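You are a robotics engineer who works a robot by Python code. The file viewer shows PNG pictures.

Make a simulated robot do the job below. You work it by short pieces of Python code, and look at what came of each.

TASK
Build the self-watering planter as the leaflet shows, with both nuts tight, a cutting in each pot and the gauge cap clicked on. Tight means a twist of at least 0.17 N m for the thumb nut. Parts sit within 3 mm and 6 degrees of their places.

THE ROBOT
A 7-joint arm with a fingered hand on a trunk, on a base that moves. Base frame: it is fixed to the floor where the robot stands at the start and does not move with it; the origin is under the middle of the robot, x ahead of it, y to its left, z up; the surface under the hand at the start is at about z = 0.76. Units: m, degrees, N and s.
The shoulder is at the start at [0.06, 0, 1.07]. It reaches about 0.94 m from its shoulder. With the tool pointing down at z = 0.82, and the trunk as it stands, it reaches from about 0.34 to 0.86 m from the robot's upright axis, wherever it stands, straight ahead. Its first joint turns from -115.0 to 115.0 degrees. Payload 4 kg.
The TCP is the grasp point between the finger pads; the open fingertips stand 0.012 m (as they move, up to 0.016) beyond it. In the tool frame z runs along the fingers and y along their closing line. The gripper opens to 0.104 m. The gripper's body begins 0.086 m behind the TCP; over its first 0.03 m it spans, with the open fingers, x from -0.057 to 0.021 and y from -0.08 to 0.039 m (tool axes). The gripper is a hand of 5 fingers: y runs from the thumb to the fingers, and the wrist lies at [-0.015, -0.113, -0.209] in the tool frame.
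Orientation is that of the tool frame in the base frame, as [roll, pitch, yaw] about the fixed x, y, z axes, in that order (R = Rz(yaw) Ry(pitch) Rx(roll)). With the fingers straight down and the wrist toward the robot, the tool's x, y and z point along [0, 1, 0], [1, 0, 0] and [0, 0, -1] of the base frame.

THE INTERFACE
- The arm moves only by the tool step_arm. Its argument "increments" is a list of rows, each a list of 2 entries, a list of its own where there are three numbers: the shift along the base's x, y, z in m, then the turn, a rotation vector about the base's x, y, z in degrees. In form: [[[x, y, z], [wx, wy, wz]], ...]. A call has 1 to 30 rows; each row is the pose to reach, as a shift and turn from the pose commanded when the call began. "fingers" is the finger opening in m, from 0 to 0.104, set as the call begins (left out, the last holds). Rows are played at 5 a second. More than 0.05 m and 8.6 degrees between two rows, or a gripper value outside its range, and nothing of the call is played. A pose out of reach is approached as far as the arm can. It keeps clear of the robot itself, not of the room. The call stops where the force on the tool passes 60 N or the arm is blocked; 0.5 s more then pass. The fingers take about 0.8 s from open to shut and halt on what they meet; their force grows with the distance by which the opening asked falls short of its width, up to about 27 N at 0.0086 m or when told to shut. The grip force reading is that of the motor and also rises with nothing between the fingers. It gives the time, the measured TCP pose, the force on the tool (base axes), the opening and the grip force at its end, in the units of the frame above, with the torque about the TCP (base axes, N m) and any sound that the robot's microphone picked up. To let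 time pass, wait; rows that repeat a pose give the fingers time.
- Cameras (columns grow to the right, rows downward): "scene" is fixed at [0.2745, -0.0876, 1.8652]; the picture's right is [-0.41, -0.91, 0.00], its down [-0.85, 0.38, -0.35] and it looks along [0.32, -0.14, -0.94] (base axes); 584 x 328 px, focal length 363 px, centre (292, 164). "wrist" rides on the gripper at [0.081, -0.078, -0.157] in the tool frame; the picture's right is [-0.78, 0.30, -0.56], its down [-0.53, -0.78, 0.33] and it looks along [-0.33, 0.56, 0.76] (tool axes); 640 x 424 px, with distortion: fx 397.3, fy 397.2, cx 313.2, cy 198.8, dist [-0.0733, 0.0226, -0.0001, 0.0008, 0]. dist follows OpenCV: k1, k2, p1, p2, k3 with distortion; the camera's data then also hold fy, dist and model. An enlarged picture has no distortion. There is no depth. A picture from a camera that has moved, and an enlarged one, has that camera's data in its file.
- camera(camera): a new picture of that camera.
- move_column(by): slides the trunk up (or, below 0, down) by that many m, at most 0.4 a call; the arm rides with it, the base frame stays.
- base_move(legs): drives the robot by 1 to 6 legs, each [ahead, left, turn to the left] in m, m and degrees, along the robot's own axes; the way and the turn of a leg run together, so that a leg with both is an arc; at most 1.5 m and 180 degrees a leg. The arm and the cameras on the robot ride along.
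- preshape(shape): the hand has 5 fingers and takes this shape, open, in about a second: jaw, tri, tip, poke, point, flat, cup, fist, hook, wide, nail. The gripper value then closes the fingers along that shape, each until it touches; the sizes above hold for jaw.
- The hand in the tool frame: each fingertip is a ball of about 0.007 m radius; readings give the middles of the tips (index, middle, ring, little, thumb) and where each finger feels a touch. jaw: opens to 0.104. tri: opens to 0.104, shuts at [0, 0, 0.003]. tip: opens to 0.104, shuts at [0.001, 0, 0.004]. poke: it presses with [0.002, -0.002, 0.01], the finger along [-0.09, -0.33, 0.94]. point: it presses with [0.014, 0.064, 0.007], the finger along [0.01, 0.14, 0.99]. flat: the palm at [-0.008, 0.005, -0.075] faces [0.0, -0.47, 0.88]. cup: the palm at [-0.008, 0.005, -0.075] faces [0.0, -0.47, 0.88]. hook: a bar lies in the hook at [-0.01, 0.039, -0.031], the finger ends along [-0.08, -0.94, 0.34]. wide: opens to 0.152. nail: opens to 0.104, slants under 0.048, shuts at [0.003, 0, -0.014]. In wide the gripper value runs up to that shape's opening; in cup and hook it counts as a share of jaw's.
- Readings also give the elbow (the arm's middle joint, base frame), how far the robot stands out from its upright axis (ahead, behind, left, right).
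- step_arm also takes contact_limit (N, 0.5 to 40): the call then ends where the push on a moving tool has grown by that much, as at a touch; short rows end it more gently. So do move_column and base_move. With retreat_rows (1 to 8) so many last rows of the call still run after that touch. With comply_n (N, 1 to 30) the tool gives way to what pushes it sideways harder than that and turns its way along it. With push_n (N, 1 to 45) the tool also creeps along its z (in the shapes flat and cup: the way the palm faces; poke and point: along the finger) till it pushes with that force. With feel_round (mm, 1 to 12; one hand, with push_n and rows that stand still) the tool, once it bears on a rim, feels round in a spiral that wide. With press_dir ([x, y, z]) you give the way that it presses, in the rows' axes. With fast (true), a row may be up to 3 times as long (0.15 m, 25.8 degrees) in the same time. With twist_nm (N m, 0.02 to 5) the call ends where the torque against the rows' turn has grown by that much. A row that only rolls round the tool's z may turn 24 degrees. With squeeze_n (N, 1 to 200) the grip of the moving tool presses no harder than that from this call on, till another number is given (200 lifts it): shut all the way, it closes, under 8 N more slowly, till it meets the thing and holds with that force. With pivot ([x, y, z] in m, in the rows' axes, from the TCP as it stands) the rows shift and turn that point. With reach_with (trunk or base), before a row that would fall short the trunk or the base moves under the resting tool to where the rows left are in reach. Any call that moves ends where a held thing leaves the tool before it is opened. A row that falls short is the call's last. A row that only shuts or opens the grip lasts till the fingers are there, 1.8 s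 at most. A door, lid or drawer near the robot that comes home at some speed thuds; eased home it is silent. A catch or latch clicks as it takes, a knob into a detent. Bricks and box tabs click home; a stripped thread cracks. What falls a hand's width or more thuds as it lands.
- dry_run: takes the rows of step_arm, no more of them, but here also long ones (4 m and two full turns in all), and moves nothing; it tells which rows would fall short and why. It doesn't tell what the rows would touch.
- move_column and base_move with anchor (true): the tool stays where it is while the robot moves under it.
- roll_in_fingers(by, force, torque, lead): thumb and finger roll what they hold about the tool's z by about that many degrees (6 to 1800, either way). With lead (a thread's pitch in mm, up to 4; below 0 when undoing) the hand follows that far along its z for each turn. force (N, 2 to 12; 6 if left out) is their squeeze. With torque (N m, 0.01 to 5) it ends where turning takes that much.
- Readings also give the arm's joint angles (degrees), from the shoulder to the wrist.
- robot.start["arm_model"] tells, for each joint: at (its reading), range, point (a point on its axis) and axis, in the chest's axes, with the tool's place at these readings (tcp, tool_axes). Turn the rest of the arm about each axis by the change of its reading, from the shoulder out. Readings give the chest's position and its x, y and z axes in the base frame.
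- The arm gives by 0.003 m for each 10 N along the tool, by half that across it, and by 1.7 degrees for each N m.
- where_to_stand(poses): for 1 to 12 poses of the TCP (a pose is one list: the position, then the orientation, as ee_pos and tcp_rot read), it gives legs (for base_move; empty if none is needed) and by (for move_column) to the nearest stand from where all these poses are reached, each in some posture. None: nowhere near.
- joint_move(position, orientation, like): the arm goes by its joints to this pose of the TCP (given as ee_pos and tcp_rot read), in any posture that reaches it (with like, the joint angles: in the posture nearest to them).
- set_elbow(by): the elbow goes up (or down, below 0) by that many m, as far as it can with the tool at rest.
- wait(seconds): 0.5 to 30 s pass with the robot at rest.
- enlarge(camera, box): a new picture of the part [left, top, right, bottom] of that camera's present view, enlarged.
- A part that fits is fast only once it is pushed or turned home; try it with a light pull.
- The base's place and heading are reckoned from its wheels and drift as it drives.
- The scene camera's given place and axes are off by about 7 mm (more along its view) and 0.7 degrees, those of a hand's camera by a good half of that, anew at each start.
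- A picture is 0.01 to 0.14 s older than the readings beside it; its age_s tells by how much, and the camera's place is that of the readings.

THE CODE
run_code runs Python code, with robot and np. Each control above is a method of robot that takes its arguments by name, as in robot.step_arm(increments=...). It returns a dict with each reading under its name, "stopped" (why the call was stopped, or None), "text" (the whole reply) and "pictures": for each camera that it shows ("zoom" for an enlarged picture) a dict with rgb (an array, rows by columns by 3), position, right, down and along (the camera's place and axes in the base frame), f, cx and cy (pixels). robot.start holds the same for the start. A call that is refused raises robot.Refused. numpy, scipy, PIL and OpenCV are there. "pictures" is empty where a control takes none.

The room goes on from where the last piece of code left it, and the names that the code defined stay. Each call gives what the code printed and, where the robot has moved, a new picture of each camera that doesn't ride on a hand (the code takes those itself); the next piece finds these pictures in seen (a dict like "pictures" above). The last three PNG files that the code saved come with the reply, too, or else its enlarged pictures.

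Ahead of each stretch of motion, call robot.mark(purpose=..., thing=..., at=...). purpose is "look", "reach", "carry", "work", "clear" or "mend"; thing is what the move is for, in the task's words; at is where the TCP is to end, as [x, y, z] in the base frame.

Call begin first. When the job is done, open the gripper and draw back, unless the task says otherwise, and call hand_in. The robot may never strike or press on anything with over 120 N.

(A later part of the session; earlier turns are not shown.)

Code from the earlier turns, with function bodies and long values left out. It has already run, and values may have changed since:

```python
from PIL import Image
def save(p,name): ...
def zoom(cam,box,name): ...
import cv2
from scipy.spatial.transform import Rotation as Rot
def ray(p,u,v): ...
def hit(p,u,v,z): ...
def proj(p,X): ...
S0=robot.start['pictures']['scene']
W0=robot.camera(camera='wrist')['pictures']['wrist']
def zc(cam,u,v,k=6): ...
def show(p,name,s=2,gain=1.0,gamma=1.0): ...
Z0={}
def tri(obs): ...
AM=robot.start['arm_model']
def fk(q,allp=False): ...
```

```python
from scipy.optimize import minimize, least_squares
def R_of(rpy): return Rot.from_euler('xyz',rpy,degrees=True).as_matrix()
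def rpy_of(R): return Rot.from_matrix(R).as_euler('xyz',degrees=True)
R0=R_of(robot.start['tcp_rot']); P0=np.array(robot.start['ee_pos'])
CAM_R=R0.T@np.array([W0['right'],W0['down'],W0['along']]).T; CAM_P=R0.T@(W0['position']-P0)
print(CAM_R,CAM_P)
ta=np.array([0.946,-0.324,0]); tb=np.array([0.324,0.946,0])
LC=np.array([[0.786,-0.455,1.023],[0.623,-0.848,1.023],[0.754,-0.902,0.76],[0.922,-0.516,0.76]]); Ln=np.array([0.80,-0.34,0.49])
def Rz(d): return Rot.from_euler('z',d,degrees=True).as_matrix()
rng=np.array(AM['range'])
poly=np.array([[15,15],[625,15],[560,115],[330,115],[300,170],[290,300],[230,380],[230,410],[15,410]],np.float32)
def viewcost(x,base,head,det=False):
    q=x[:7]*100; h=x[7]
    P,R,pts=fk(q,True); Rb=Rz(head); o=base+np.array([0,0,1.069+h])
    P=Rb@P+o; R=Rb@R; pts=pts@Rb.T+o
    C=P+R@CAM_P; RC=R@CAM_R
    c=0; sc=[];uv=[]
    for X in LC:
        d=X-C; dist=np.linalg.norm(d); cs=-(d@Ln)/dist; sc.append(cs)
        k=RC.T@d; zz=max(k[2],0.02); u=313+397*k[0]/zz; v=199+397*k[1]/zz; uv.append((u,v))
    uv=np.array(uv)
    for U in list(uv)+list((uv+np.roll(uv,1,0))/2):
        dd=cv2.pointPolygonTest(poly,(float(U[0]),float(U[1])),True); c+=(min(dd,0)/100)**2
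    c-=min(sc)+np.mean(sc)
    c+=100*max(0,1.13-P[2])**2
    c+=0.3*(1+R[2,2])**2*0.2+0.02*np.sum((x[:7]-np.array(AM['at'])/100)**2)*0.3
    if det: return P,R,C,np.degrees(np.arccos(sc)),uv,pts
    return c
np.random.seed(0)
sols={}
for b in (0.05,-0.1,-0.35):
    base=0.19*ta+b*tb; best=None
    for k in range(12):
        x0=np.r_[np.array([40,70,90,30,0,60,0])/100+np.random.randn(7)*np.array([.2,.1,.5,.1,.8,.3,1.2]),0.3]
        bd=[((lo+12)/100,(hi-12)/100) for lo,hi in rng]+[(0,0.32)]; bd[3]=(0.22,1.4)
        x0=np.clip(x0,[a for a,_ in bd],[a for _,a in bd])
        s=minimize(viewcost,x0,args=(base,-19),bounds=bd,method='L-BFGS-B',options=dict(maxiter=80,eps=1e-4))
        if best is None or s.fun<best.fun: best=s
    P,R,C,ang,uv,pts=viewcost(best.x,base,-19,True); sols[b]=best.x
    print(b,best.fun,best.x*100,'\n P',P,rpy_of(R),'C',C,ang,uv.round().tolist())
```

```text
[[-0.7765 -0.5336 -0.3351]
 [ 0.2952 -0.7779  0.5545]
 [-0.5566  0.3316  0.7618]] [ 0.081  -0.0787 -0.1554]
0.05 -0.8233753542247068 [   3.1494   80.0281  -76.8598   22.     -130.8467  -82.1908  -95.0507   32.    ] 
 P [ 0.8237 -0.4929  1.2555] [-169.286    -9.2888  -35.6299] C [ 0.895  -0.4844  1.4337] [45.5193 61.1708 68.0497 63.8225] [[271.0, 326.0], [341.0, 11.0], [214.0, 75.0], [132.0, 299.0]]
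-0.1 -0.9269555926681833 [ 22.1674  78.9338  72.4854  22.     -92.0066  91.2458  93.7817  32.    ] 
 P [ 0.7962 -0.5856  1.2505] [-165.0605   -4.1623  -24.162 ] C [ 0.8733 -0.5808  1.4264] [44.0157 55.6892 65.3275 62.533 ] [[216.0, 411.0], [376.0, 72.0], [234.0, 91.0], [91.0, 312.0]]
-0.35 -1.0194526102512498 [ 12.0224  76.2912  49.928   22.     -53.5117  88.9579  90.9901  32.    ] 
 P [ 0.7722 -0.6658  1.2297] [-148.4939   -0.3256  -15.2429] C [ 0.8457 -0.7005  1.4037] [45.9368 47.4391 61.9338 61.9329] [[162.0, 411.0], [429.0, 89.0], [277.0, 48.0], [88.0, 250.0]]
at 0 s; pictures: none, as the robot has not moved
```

```python
def ab(X): return np.array([X@ta,X@tb,X[2]])
pts=dict(floorwall1=(182,300,0),floorwall2=(182,260,0),floorwall3=(185,40,0),floorwall4=(185,5,0),legL=(212,260,0),legR=(417,240,0),basecorner=(298,302,0.25),basec2=(345,324,0.25),basec3=(250,326,0.25))
for n,(u,v,z) in pts.items(): print(n,ab(hit(S0,u,v,z)))
for n,(u,v) in dict(sillR=(158,280),sillR2=(166,30),sillL=(120,280),sillL2=(137,10),frame=(110,200),frame2=(60,30),handle=(60,262),handle2=(95,40)).items():
    print(n,[ab(hit(S0,u,v,z)).round(3).tolist() for z in (0.3,0.7,0.9,1.1,1.3)])
for n,(u,v,z) in dict(pot1=(172.5,150,0.81),pot2=(177,169,0.81),pot3=(212,193,0.81),nut1=(178,189,0.78),nut2=(268,132,0.78),cap=(178.5,212.5,0.81),tube=(190,193,0.85),flt=(165.5,193.5,0.85),c1=(238,200,0.77),c2=(271,198,0.77),c3=(303,195,0.77),sL=(184,95,0.84),sR=(280,91.5,0.84),tabNL=(157,235,0.76),tabNR=(496,204,0.76),tabFL=(161,76,.76)).items(): print(n,ab(hit(S0,u,v,z)))
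show(robot.enlarge(camera='scene',box=[0,0,260,146])['pictures']['zoom'],'z1.png',2,gamma=0.7)
show(robot.enlarge(camera='scene',box=[20,182,280,328])['pictures']['zoom'],'z2.png',2,gamma=0.6)
show(robot.enlarge(camera='scene',box=[200,182,460,328])['pictures']['zoom'],'z3.png',2,gamma=0.6)
```

```text
floorwall1 [0.3403 0.533  0.    ]
floorwall2 [0.5285 0.5357 0.    ]
floorwall3 [1.8827 0.5367 0.    ]
floorwall4 [2.1668 0.54   0.    ]
legL [0.5147 0.3865 0.    ]
legR [ 0.5181 -0.6543  0.    ]
basecorner [ 0.2812 -0.0184  0.25  ]
basec2 [ 0.1801 -0.2011  0.25  ]
basec3 [0.2082 0.1852 0.25  ]
sillR [[0.418, 0.548, 0.3], [0.385, 0.409, 0.7], [0.368, 0.34, 0.9], [0.352, 0.271, 1.1], [0.335, 0.202, 1.3]]
sillR2 [[1.702, 0.553, 0.3], [1.34, 0.414, 0.7], [1.16, 0.344, 0.9], [0.979, 0.274, 1.1], [0.798, 0.204, 1.3]]
sillL [[0.433, 0.703, 0.3], [0.396, 0.525, 0.7], [0.377, 0.436, 0.9], [0.359, 0.347, 1.1], [0.34, 0.258, 1.3]]
sillL2 [[1.854, 0.716, 0.3], [1.453, 0.535, 0.7], [1.253, 0.444, 0.9], [1.053, 0.353, 1.1], [0.853, 0.262, 1.3]]
frame [[0.78, 0.773, 0.3], [0.654, 0.577, 0.7], [0.591, 0.479, 0.9], [0.528, 0.381, 1.1], [0.466, 0.283, 1.3]]
frame2 [[1.754, 1.119, 0.3], [1.379, 0.834, 0.7], [1.192, 0.692, 0.9], [1.005, 0.55, 1.1], [0.817, 0.408, 1.3]]
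handle [[0.528, 0.959, 0.3], [0.467, 0.715, 0.7], [0.436, 0.594, 0.9], [0.406, 0.472, 1.1], [0.375, 0.35, 1.3]]
handle2 [[1.67, 0.926, 0.3], [1.317, 0.691, 0.7], [1.14, 0.573, 0.9], [0.964, 0.456, 1.1], [0.787, 0.338, 1.3]]
pot1 [0.7659 0.3405 0.81  ]
pot2 [0.7005 0.3251 0.81  ]
pot3 [0.6133 0.2185 0.81  ]
nut1 [0.6452 0.3298 0.78  ]
nut2 [0.8154 0.0371 0.78  ]
cap [0.5624 0.318  0.81  ]
tube [0.6068 0.274  0.85  ]
flt [0.6119 0.3448 0.85  ]
c1 [0.5956 0.1463 0.77  ]
c2 [0.5925 0.0437 0.77  ]
c3 [ 0.593  -0.0566  0.77  ]
sL [0.9441 0.2984 0.84  ]
sR [ 0.9286 -0.0137  0.84  ]
tabNL [0.5115 0.3965 0.76  ]
tabNR [ 0.5115 -0.6548  0.76  ]
tabFL [1.0817 0.4043 0.76  ]
at 0 s; pictures: z1.png, z2.png, z3.png
```

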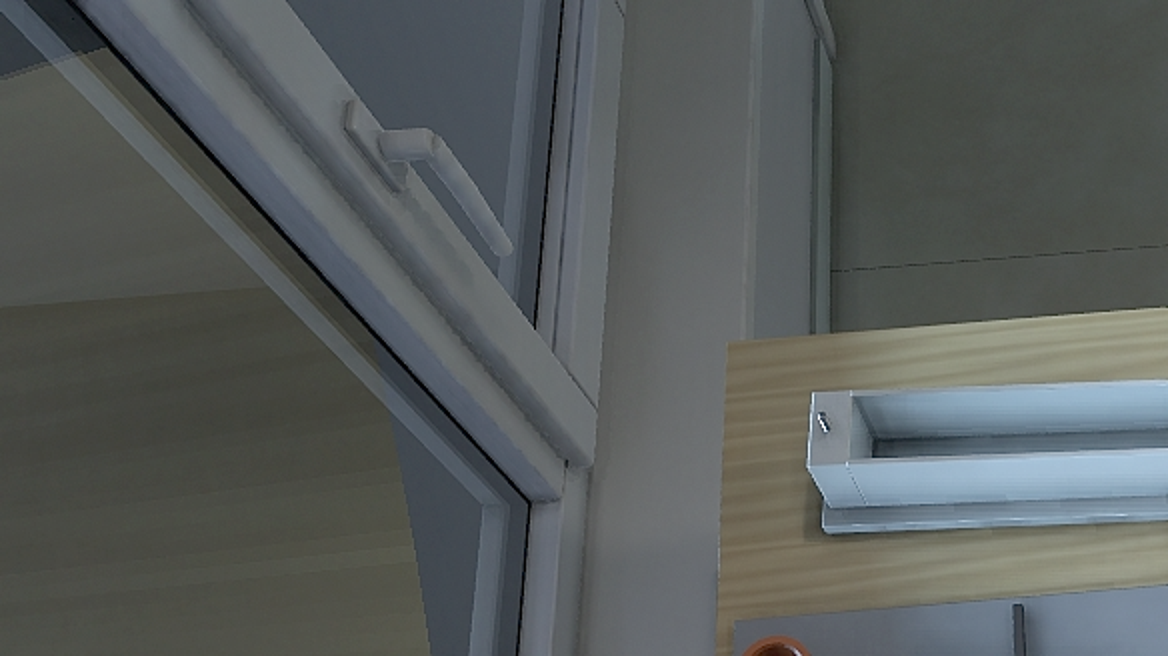

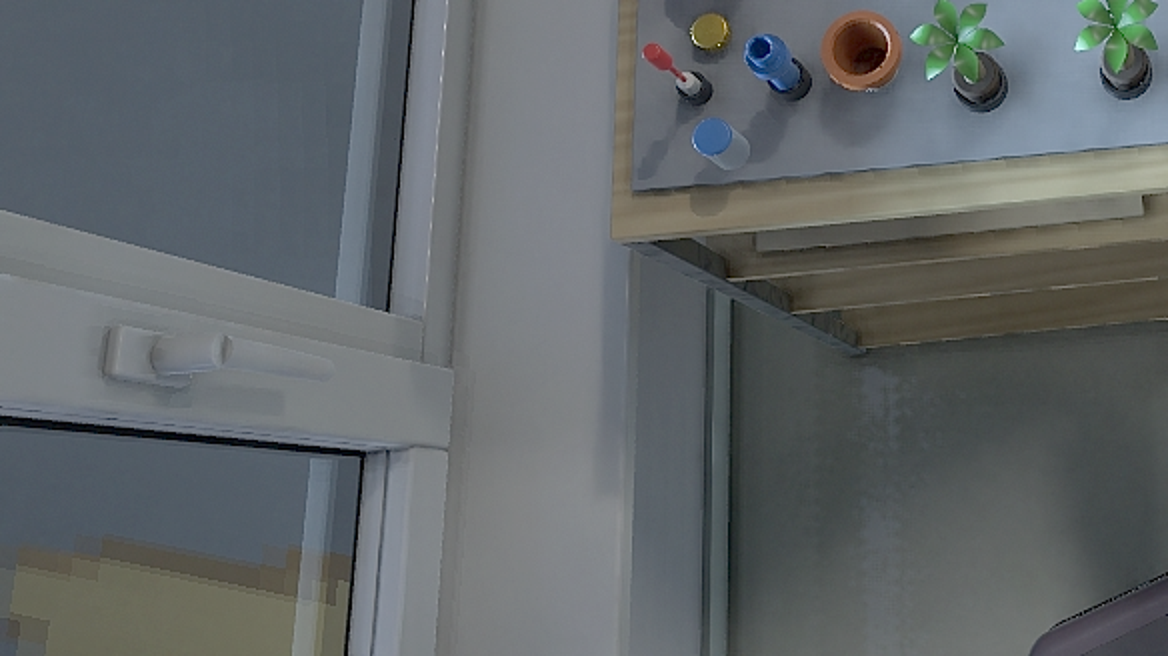

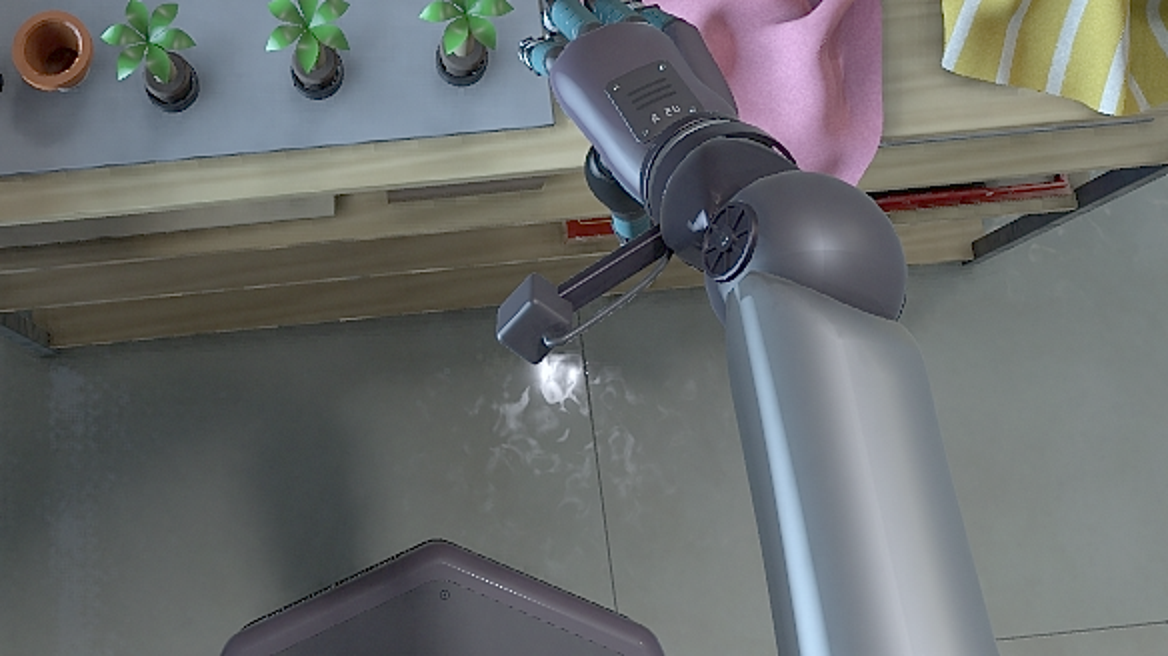

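```python
tgt=0.19*ta+0.06*tb
d=Rz(9.5)@(tgt-np.array([0.0016,0.0018,0]))/0.9954
robot.mark(purpose='look',thing='leaflet',at=[0.82,-0.49,1.25])
r=robot.base_move(legs=[[float(d[0]),float(d[1]),-19.0]]); print(r['text'])
last=r
W1=robot.camera(camera='wrist')['pictures']['wrist']; save(W1,'w.png')
```

```text
time_s: 1.9
ee_pos: [0.5041, -0.3754, 1.0125]
tcp_rot: [-179.9, 0.0, 71.0]
contact_force: [-0.2, -0.5, 0.5]
wrist_torque: [0.04, -0.03, 0.04]
grip_width: 0.1035
grip_force: 0.0
shape: jaw
fingertips: [[0.0063, 0.0579, 0.0031], [-0.0113, 0.0586, 0.0038], [-0.0282, 0.0587, 0.0001], [-0.0427, 0.0565, -0.0192], [0.0001, -0.0584, 0.0021]]
joint angles: [107.5, 24.3, 71.8, 113.4, 2.8, 30.0, -45.3]
elbow: [0.1687, -0.1448, 1.3892]
trunk travel left (down, up): [-0.65, 0.34]
robot x, y, heading: [0.1942, -0.0074, -19.3]
stands out: [0.488, 0.276, 0.276, 0.321]
chest position: [0.197, -0.009, 1.0704]
chest axes: [[0.9457, -0.3252, -0.0006], [0.3252, 0.9457, 0.0003], [0.0005, -0.0005, 1.0]]
at 2 s; pictures: scene, w.png
```

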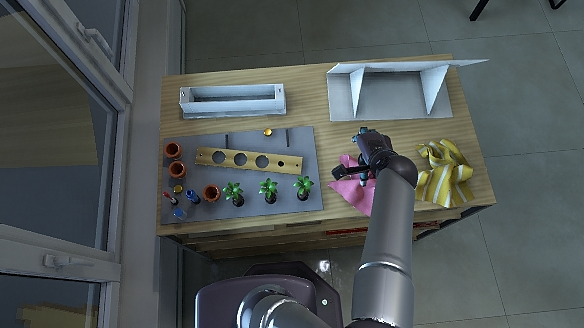

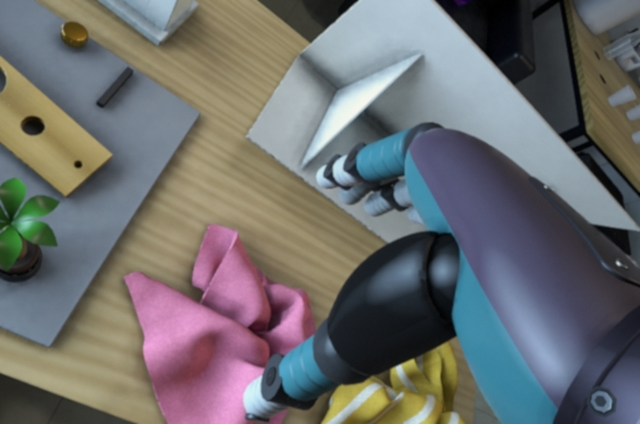

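```python
V1={n:zc('wrist',u,v,3) for n,(u,v) in dict(a=(105,70),b=(105,190),c=(105,320)).items()}
base=np.array([0.197,-0.009,0]); best=None
for k in range(10):
    x0=np.r_[np.array([22,79,72,25,-92,91,94])/100+np.random.randn(7)*np.array([.1,.1,.2,.1,.2,.2,.3]),0.3]
    bd=[((lo+12)/100,(hi-12)/100) for lo,hi in rng]+[(0,0.31)]; bd[3]=(0.28,1.4)
    x0=np.clip(x0,[a for a,_ in bd],[a for _,a in bd])
    s=minimize(viewcost,x0,args=(base,-19),bounds=bd,method='L-BFGS-B',options=dict(maxiter=100,eps=1e-4))
    if best is None or s.fun<best.fun: best=s
PV,RV,C,ang,uv,pts=viewcost(best.x,base,-19,True)
print(best.x*100,'\n P',PV,rpy_of(RV),'C',C,ang,uv.round().tolist(),pts)
```

```text
[ 28.6553  78.4886  77.8787  28.      69.5927 -86.965  -86.8176  31.    ] 
 P [ 0.8164 -0.5226  1.2714] [-179.2783   -8.9208  -21.0015] C [ 0.896  -0.471   1.4385] [46.3225 61.9073 68.4732 64.1826] [[231.0, 411.0], [353.0, 115.0], [228.0, 152.0], [91.0, 360.0]] [[ 0.2534 -0.0281  1.2791]
 [ 0.2533 -0.028   1.3791]
 [ 0.3227 -0.104   1.4001]
 [ 0.4843 -0.2815  1.4492]
 [ 0.5891 -0.32    1.4581]
 [ 0.8117 -0.4021  1.4772]
 [ 0.8051 -0.4439  1.4215]]
at 2 s; pictures: 025_zoom.png, 026_zoom.png, 027_zoom.png
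```

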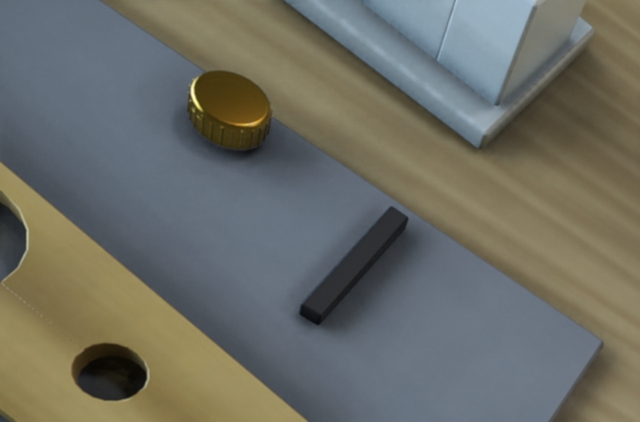

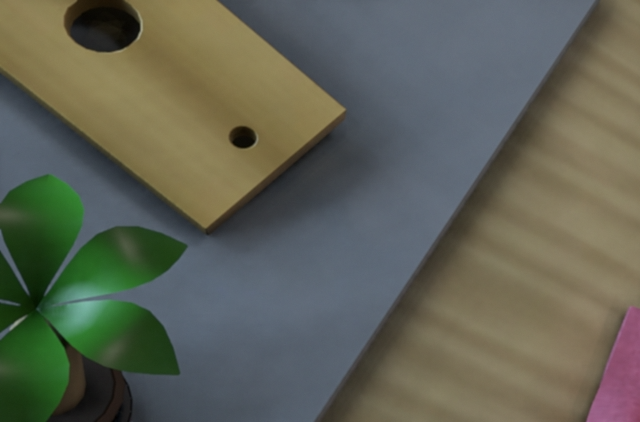

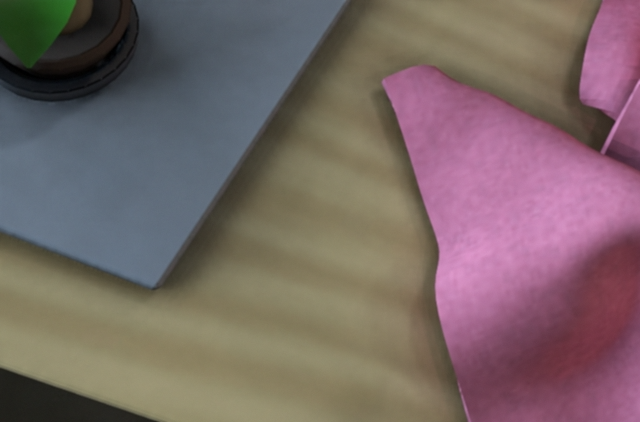

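```python
from scipy.spatial.transform import Slerp
CMD={'P':np.array(last['ee_pos']),'R':R_of(last['tcp_rot'])}
def meas(r=None):
    r=r or last
    return np.array(r['ee_pos']),R_of(r['tcp_rot'])
def brief(r):
    keys=['time_s','stopped','ee_pos','tcp_rot','contact_force','wrist_torque','grip_width','grip_force','joint angles']
    known=set(robot.start.keys())
    s=' | '.join(f"{k}={r.get(k)}" for k in keys)
    ex={k:v for k,v in r.items() if k not in known}
    print(s, ex if ex else '')
    extra=[l for l in r['text'].split('\n') if l.split(':')[0] not in r]
    if extra: print('   ',extra)
def rows_to(wps,v=0.04,w=7.5,ease=True,start=None,blend=0.0):
    """wps: list of (P,R). Returns absolute poses, evenly paced, corners rounded by blend."""
    P,R=start or (CMD['P'],CMD['R'])
    Ps=[np.array(P,float)]+[np.array(p,float) for p,_ in wps]; Rs=[R]
    for _,rr in wps: Rs.append(Rs[-1] if rr is None else rr)
    t=[0]
    for i in range(1,len(Ps)):
        t.append(t[-1]+max(np.linalg.norm(Ps[i]-Ps[i-1])/v,np.degrees(Rot.from_matrix(Rs[i]@Rs[i-1].T).magnitude())/w,1e-3))
    t=np.array(t); T=t[-1]; sl=Slerp(t,Rot.from_matrix(np.array(Rs))); Ps=np.array(Ps)
    if ease and T>2:
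        n=int(np.ceil(T+1.0)); wt=np.ones(n); wt[0]=0.5; wt[-1]=0.5; s=np.cumsum(wt)/wt.sum()*T
    else:
        n=max(1,int(np.ceil(T-1e-6))); s=np.arange(1,n+1)/n*T
    out=[]
    for x in s:
        h=min(blend,x,T-x)
        xs=np.clip(x+np.linspace(-h,h,9),0,T)
        p=np.array([np.interp(xs,t,Ps[:,k]).mean() for k in range(3)])
        out.append((p,sl(xs).mean().as_matrix()))
    return out
def incs(poses):
    return [[(p-CMD['P']).tolist(),np.degrees(Rot.from_matrix(rr@CMD['R'].T).as_rotvec()).tolist()] for p,rr in poses]
def play(poses,quiet=False,**kw):
    global last
    for i in range(0,len(poses),30):
        ch=poses[i:i+30]
        r=robot.step_arm(increments=incs(ch),**kw); last=r
        if r['stopped'] or 'push_n' in kw or 'comply_n' in kw:
            CMD['P'],CMD['R']=meas(r)
            if r['stopped']: break
        else: CMD['P'],CMD['R']=ch[-1][0].copy(),ch[-1][1].copy()
    if not quiet: brief(r)
    return r
def go(wps,v=0.04,w=7.5,blend=0.0,hold=0,**kw):
    ps=rows_to(wps,v,w,blend=blend); ps+= [ps[-1]]*hold
    return play(ps,**kw)
def dry(wps,**k):
    ps=rows_to(wps,**k)
    if len(ps)>30: ps=[ps[i] for i in np.linspace(0,len(ps)-1,30).round().astype(int)]
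    print(robot.dry_run(increments=incs(ps))['text'])
RV2=RV@CAM_R@Rot.from_rotvec(np.radians([-3,6,0])).as_matrix()@CAM_R.T
WR=np.array([-0.015,-0.113,-0.209])
PV2=PV+RV@WR-RV2@WR
print(PV2,rpy_of(RV2))
C=PV2+RV2@CAM_P;RC=RV2@CAM_R
print([proj(dict(position=C,right=RC[:,0],down=RC[:,1],along=RC[:,2],f=397,cx=313,cy=199),X).round() for X in LC])
r=robot.move_column(by=0.31); last=r; brief(r); CMD['P'],CMD['R']=meas()
dry([(PV2,RV2)])
```

```text
[ 0.7896 -0.5159  1.2687] [-179.7631   -3.3346  -24.6338]
[array([182., 396.]), array([310.,  91.]), array([179., 128.]), array([ 29., 349.])]
time_s=6.2 | stopped=None | ee_pos=[0.5049, -0.3753, 1.3206] | tcp_rot=[179.9, 0.1, 71.0] | contact_force=[0.0, 0.1, 0.2] | wrist_torque=[-0.02, 0.01, 0.0] | grip_width=0.1035 | grip_force=0.0 | joint angles=[107.7, 24.1, 72.1, 113.4, 2.8, 30.2, -45.2] 
every row is in reach
fingertips at the last pose, as now bent (base frame): [[0.77, -0.571, 1.267], [0.754, -0.565, 1.265], [0.739, -0.557, 1.268], [0.725, -0.549, 1.286], [0.813, -0.462, 1.268]]
at 6 s; pictures: scene
```

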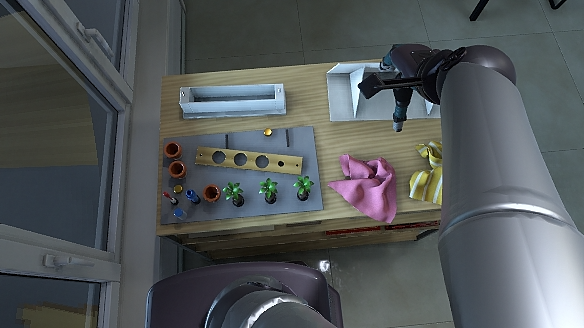

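```python
robot.mark(purpose='look',thing='leaflet',at=PV2.tolist())
r=go([(PV2,RV2)])
W2=robot.camera(camera='wrist')['pictures']['wrist']; show(W2,'w.png',2)
```

```text
time_s=10.2 | stopped=None | ee_pos=[0.7912, -0.5138, 1.2672] | tcp_rot=[-179.7, -3.4, -24.5] | contact_force=[0.5, -1.2, -0.2] | wrist_torque=[0.01, -0.02, -0.02] | grip_width=0.1035 | grip_force=0.1 | joint angles=[11.3, 66.9, -14.0, 30.0, -23.4, 74.7, 85.5] {"joints allow a turn about the tool's z of": [10.0, -140.0]}
at 10 s; pictures: scene, w.png
```

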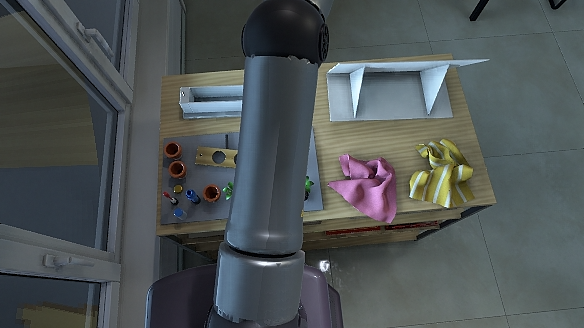

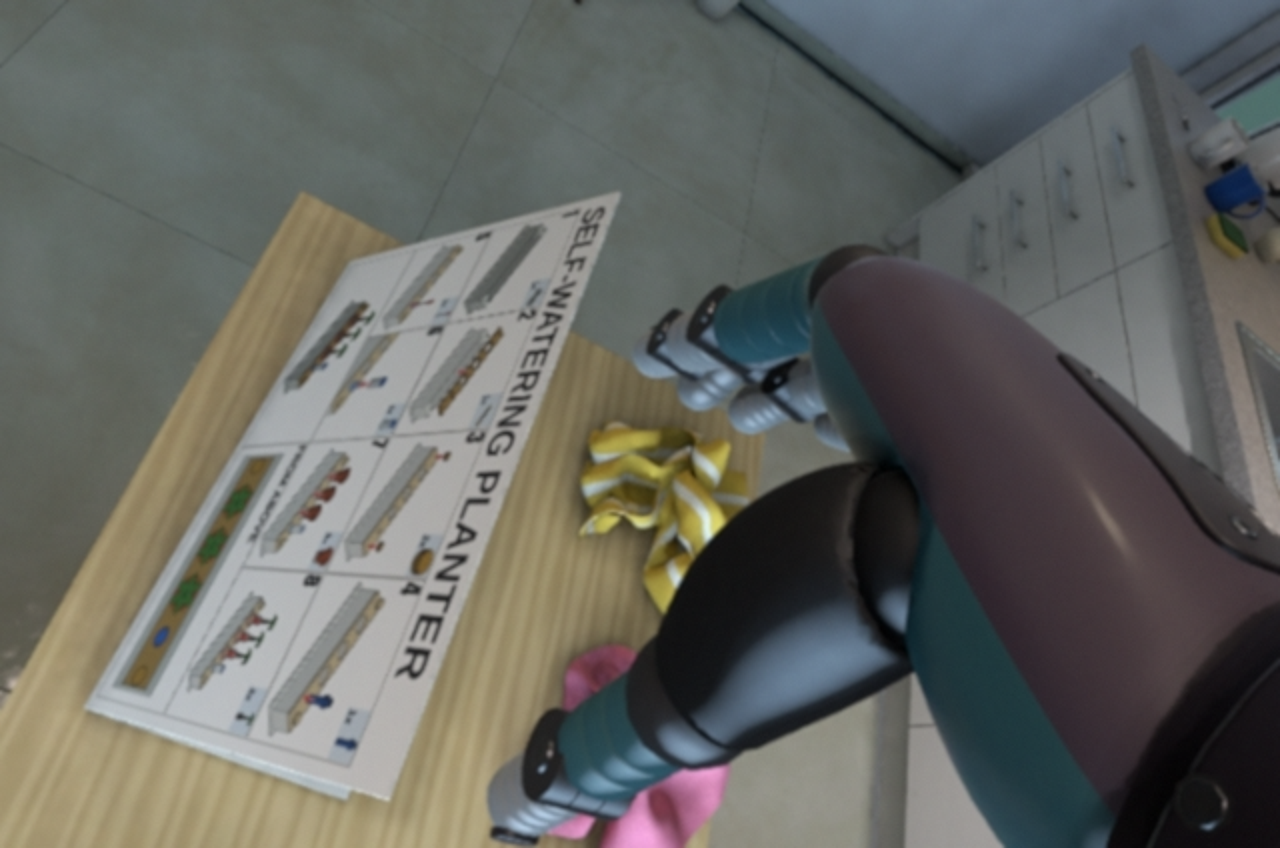

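```python
# leaflet corners in W2 (TL,TR,BR,BL as read)
cs=[(621/2,191/2),(388/2,801/2),(86/2,710/2),(351/2,261/2)]
rays=[ray(W2,*c) for c in cs]
def f(x):
    X=[o+d*t for (o,d),t in zip(rays,x)]
    return np.r_[(X[0]+X[2]-X[1]-X[3])*10,X[2][2]-0.765,X[3][2]-0.765]
s=least_squares(f,[0.5,0.5,0.7,0.8]); LX=np.array([o+d*t for (o,d),t in zip(rays,s.x)]); print(LX,np.linalg.norm(LX[1]-LX[0]),np.linalg.norm(LX[3]-LX[0]))
Wd=2800; Hd=int(Wd*np.linalg.norm(LX[3]-LX[0])/np.linalg.norm(LX[1]-LX[0]))
acc=np.zeros((Hd,Wd,3)); wsum=np.zeros((Hd,Wd))
tiles=[]
for i in range(6):
    for j in range(3):
        a=(i+0.5)/6;b=(j+0.5)/3
        X=LX[0]+(LX[1]-LX[0])*a+(LX[3]-LX[0])*b
        u,v=proj(W2,X); p=zc('wrist',u,v,6); tiles.append(p)
        src=np.array([proj(p,x) for x in LX],np.float32)-0.5
        Hm=cv2.getPerspectiveTransform(src,np.array([[0,0],[Wd,0],[Wd,Hd],[0,Hd]],np.float32))
        m=np.zeros(p['rgb'].shape[:2],np.float32); m[8:-8,8:-8]=1
        wi=cv2.warpPerspective(m,Hm,(Wd,Hd))
        acc+=cv2.warpPerspective(np.asarray(p['rgb']).astype(np.float32),Hm,(Wd,Hd),flags=cv2.INTER_CUBIC)*wi[...,None]; wsum+=wi
LF=(acc/np.maximum(wsum,1e-3)[...,None]); LF=np.clip(LF*1.35,0,255).astype(np.uint8)
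Image.fromarray(LF).resize((1600,int(Hd*1600/Wd)),Image.LANCZOS).save('leaf.png')
Image.fromarray(LF[int(Hd*.1):int(Hd*.72),:Wd//2+30]).save('leafL.png');Image.fromarray(LF[int(Hd*.1):int(Hd*.72),Wd//2-30:]).save('leafR.png')
```

```text
[[ 0.6277 -0.8378  1.0254]
 [ 0.7787 -0.4463  1.0236]
 [ 0.9179 -0.4994  0.7641]
 [ 0.767  -0.8909  0.7659]] 0.4195463873390075 0.2992615971361465
at 10 s; pictures: leaf.png, leafL.png, leafR.png
```

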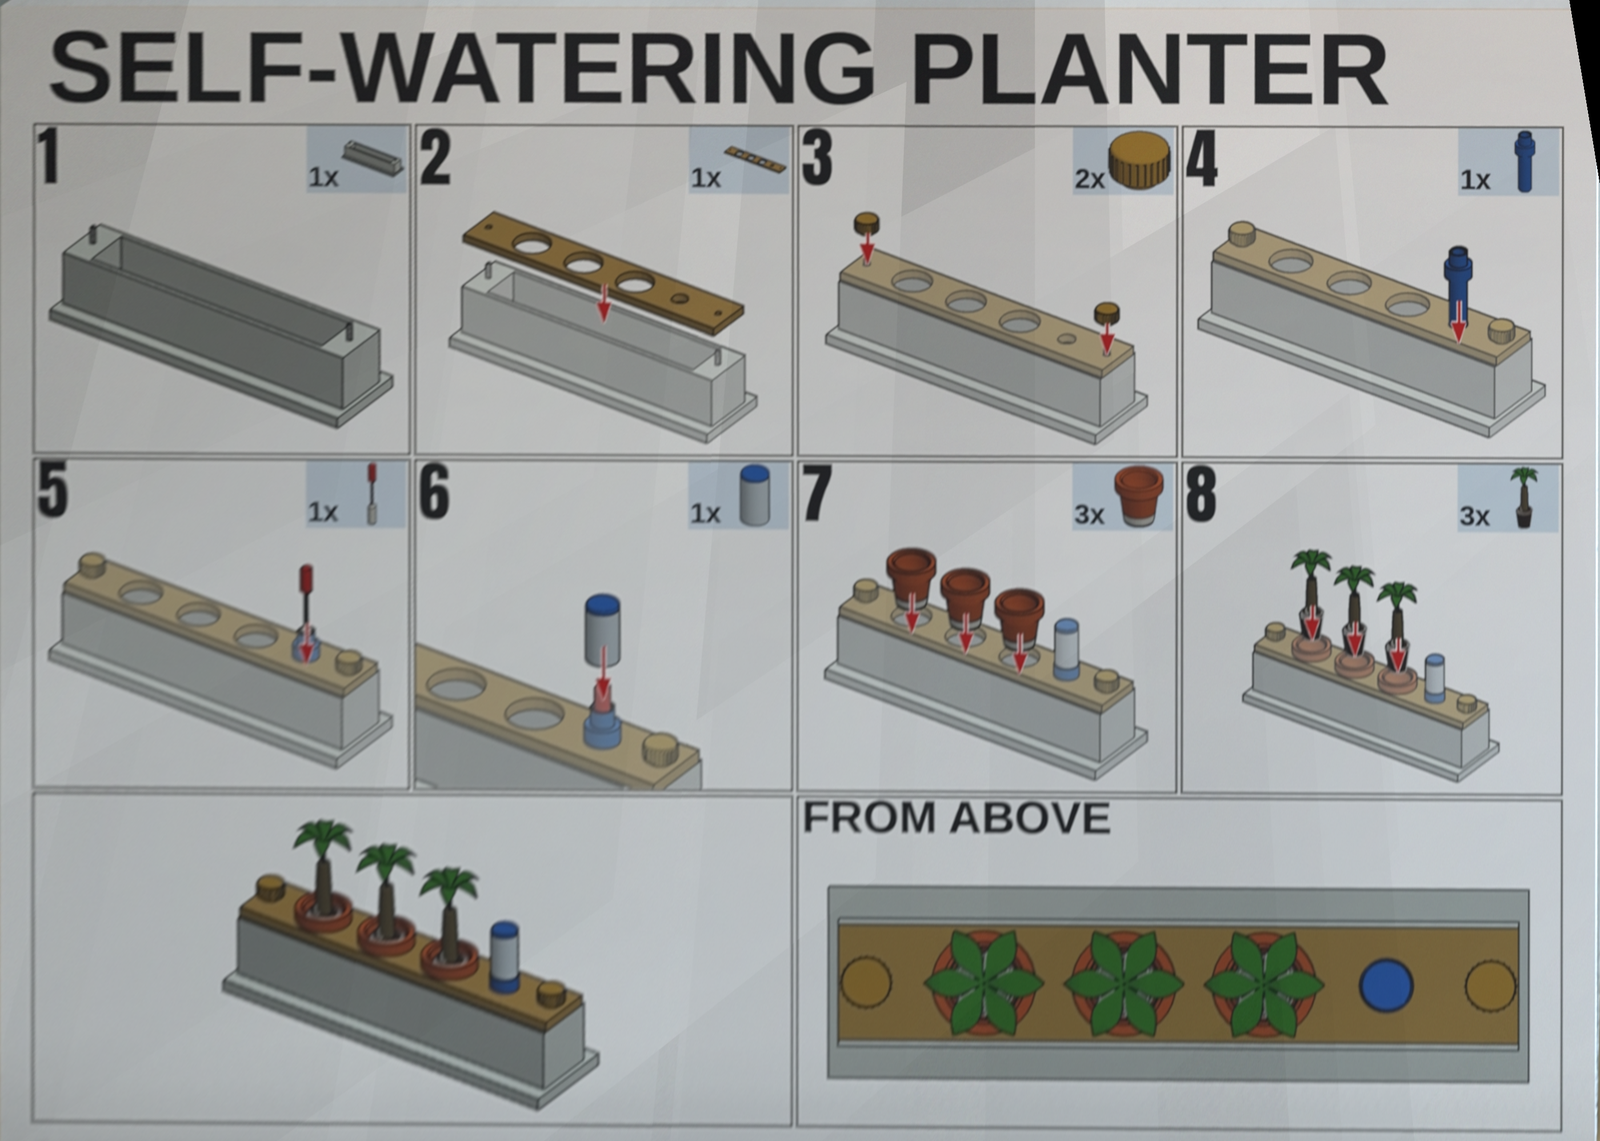

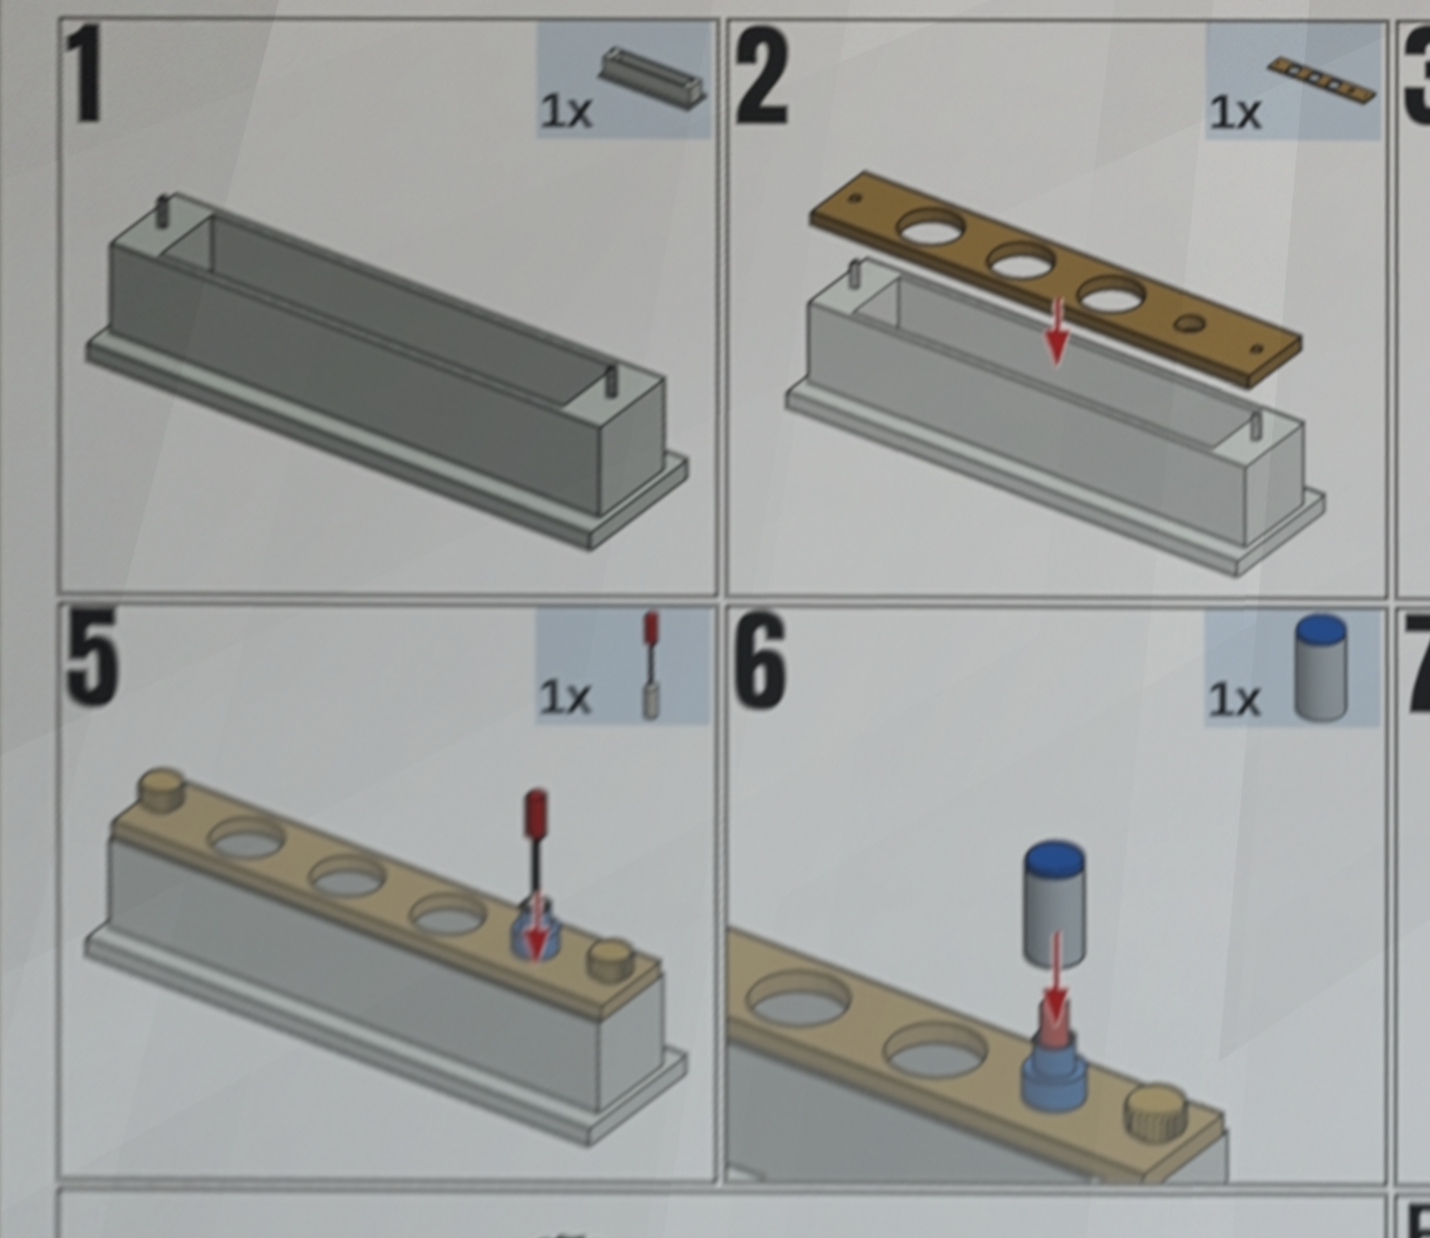

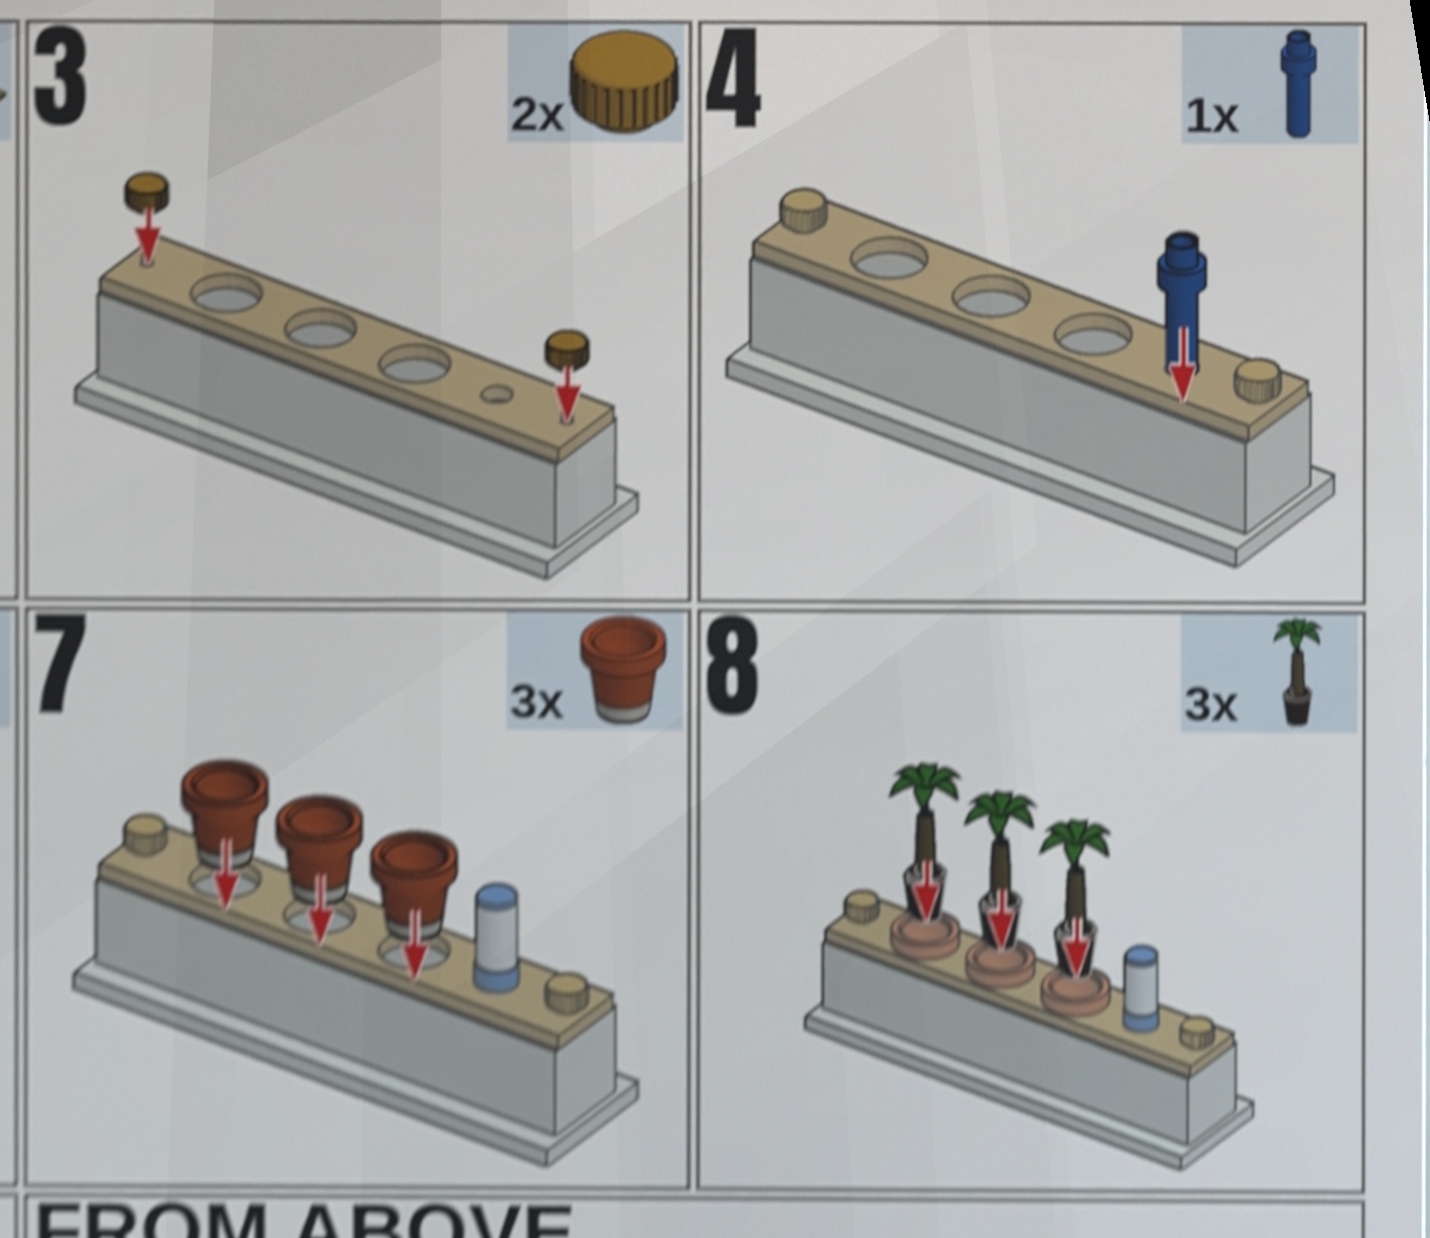

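```python
Image.fromarray(LF[int(Hd*.69):,Wd//2-30:]).save('leafT.png')
Image.fromarray(LF[int(Hd*.69):,:Wd//2]).save('leafB.png')
hL=hit(Z0['pots'],817/2.5,368/2.5,0.772); hR=hit(Z0['plank'],1214/2.5,640/2.5,0.772)
print(hL,hR,np.linalg.norm(hL-hR),np.degrees(np.arctan2(*(hL-hR)[[1,0]])))
lidC=(hL+hR)/2
def Rd(yaw): return R_of([180,0,yaw])
yl=np.degrees(np.arctan2(*(hL-hR)[[1,0]]))
dry([(lidC+[0,0,0.42],Rd(yl))])
show(zc('wrist',290,290,1.6),'z1.png',2,gamma=0.8)
```

```text
[0.7999 0.0014 0.772 ] [ 0.6394 -0.27    0.772 ] 0.3153486336521993 59.41219220916895
every row is in reach
fingertips at the last pose, as now bent (base frame): [[0.772, -0.158, 1.19], [0.764, -0.173, 1.189], [0.755, -0.188, 1.193], [0.746, -0.2, 1.212], [0.668, -0.104, 1.191]]
at 10 s; pictures: scene, leafT.png, leafB.png, z1.png
```

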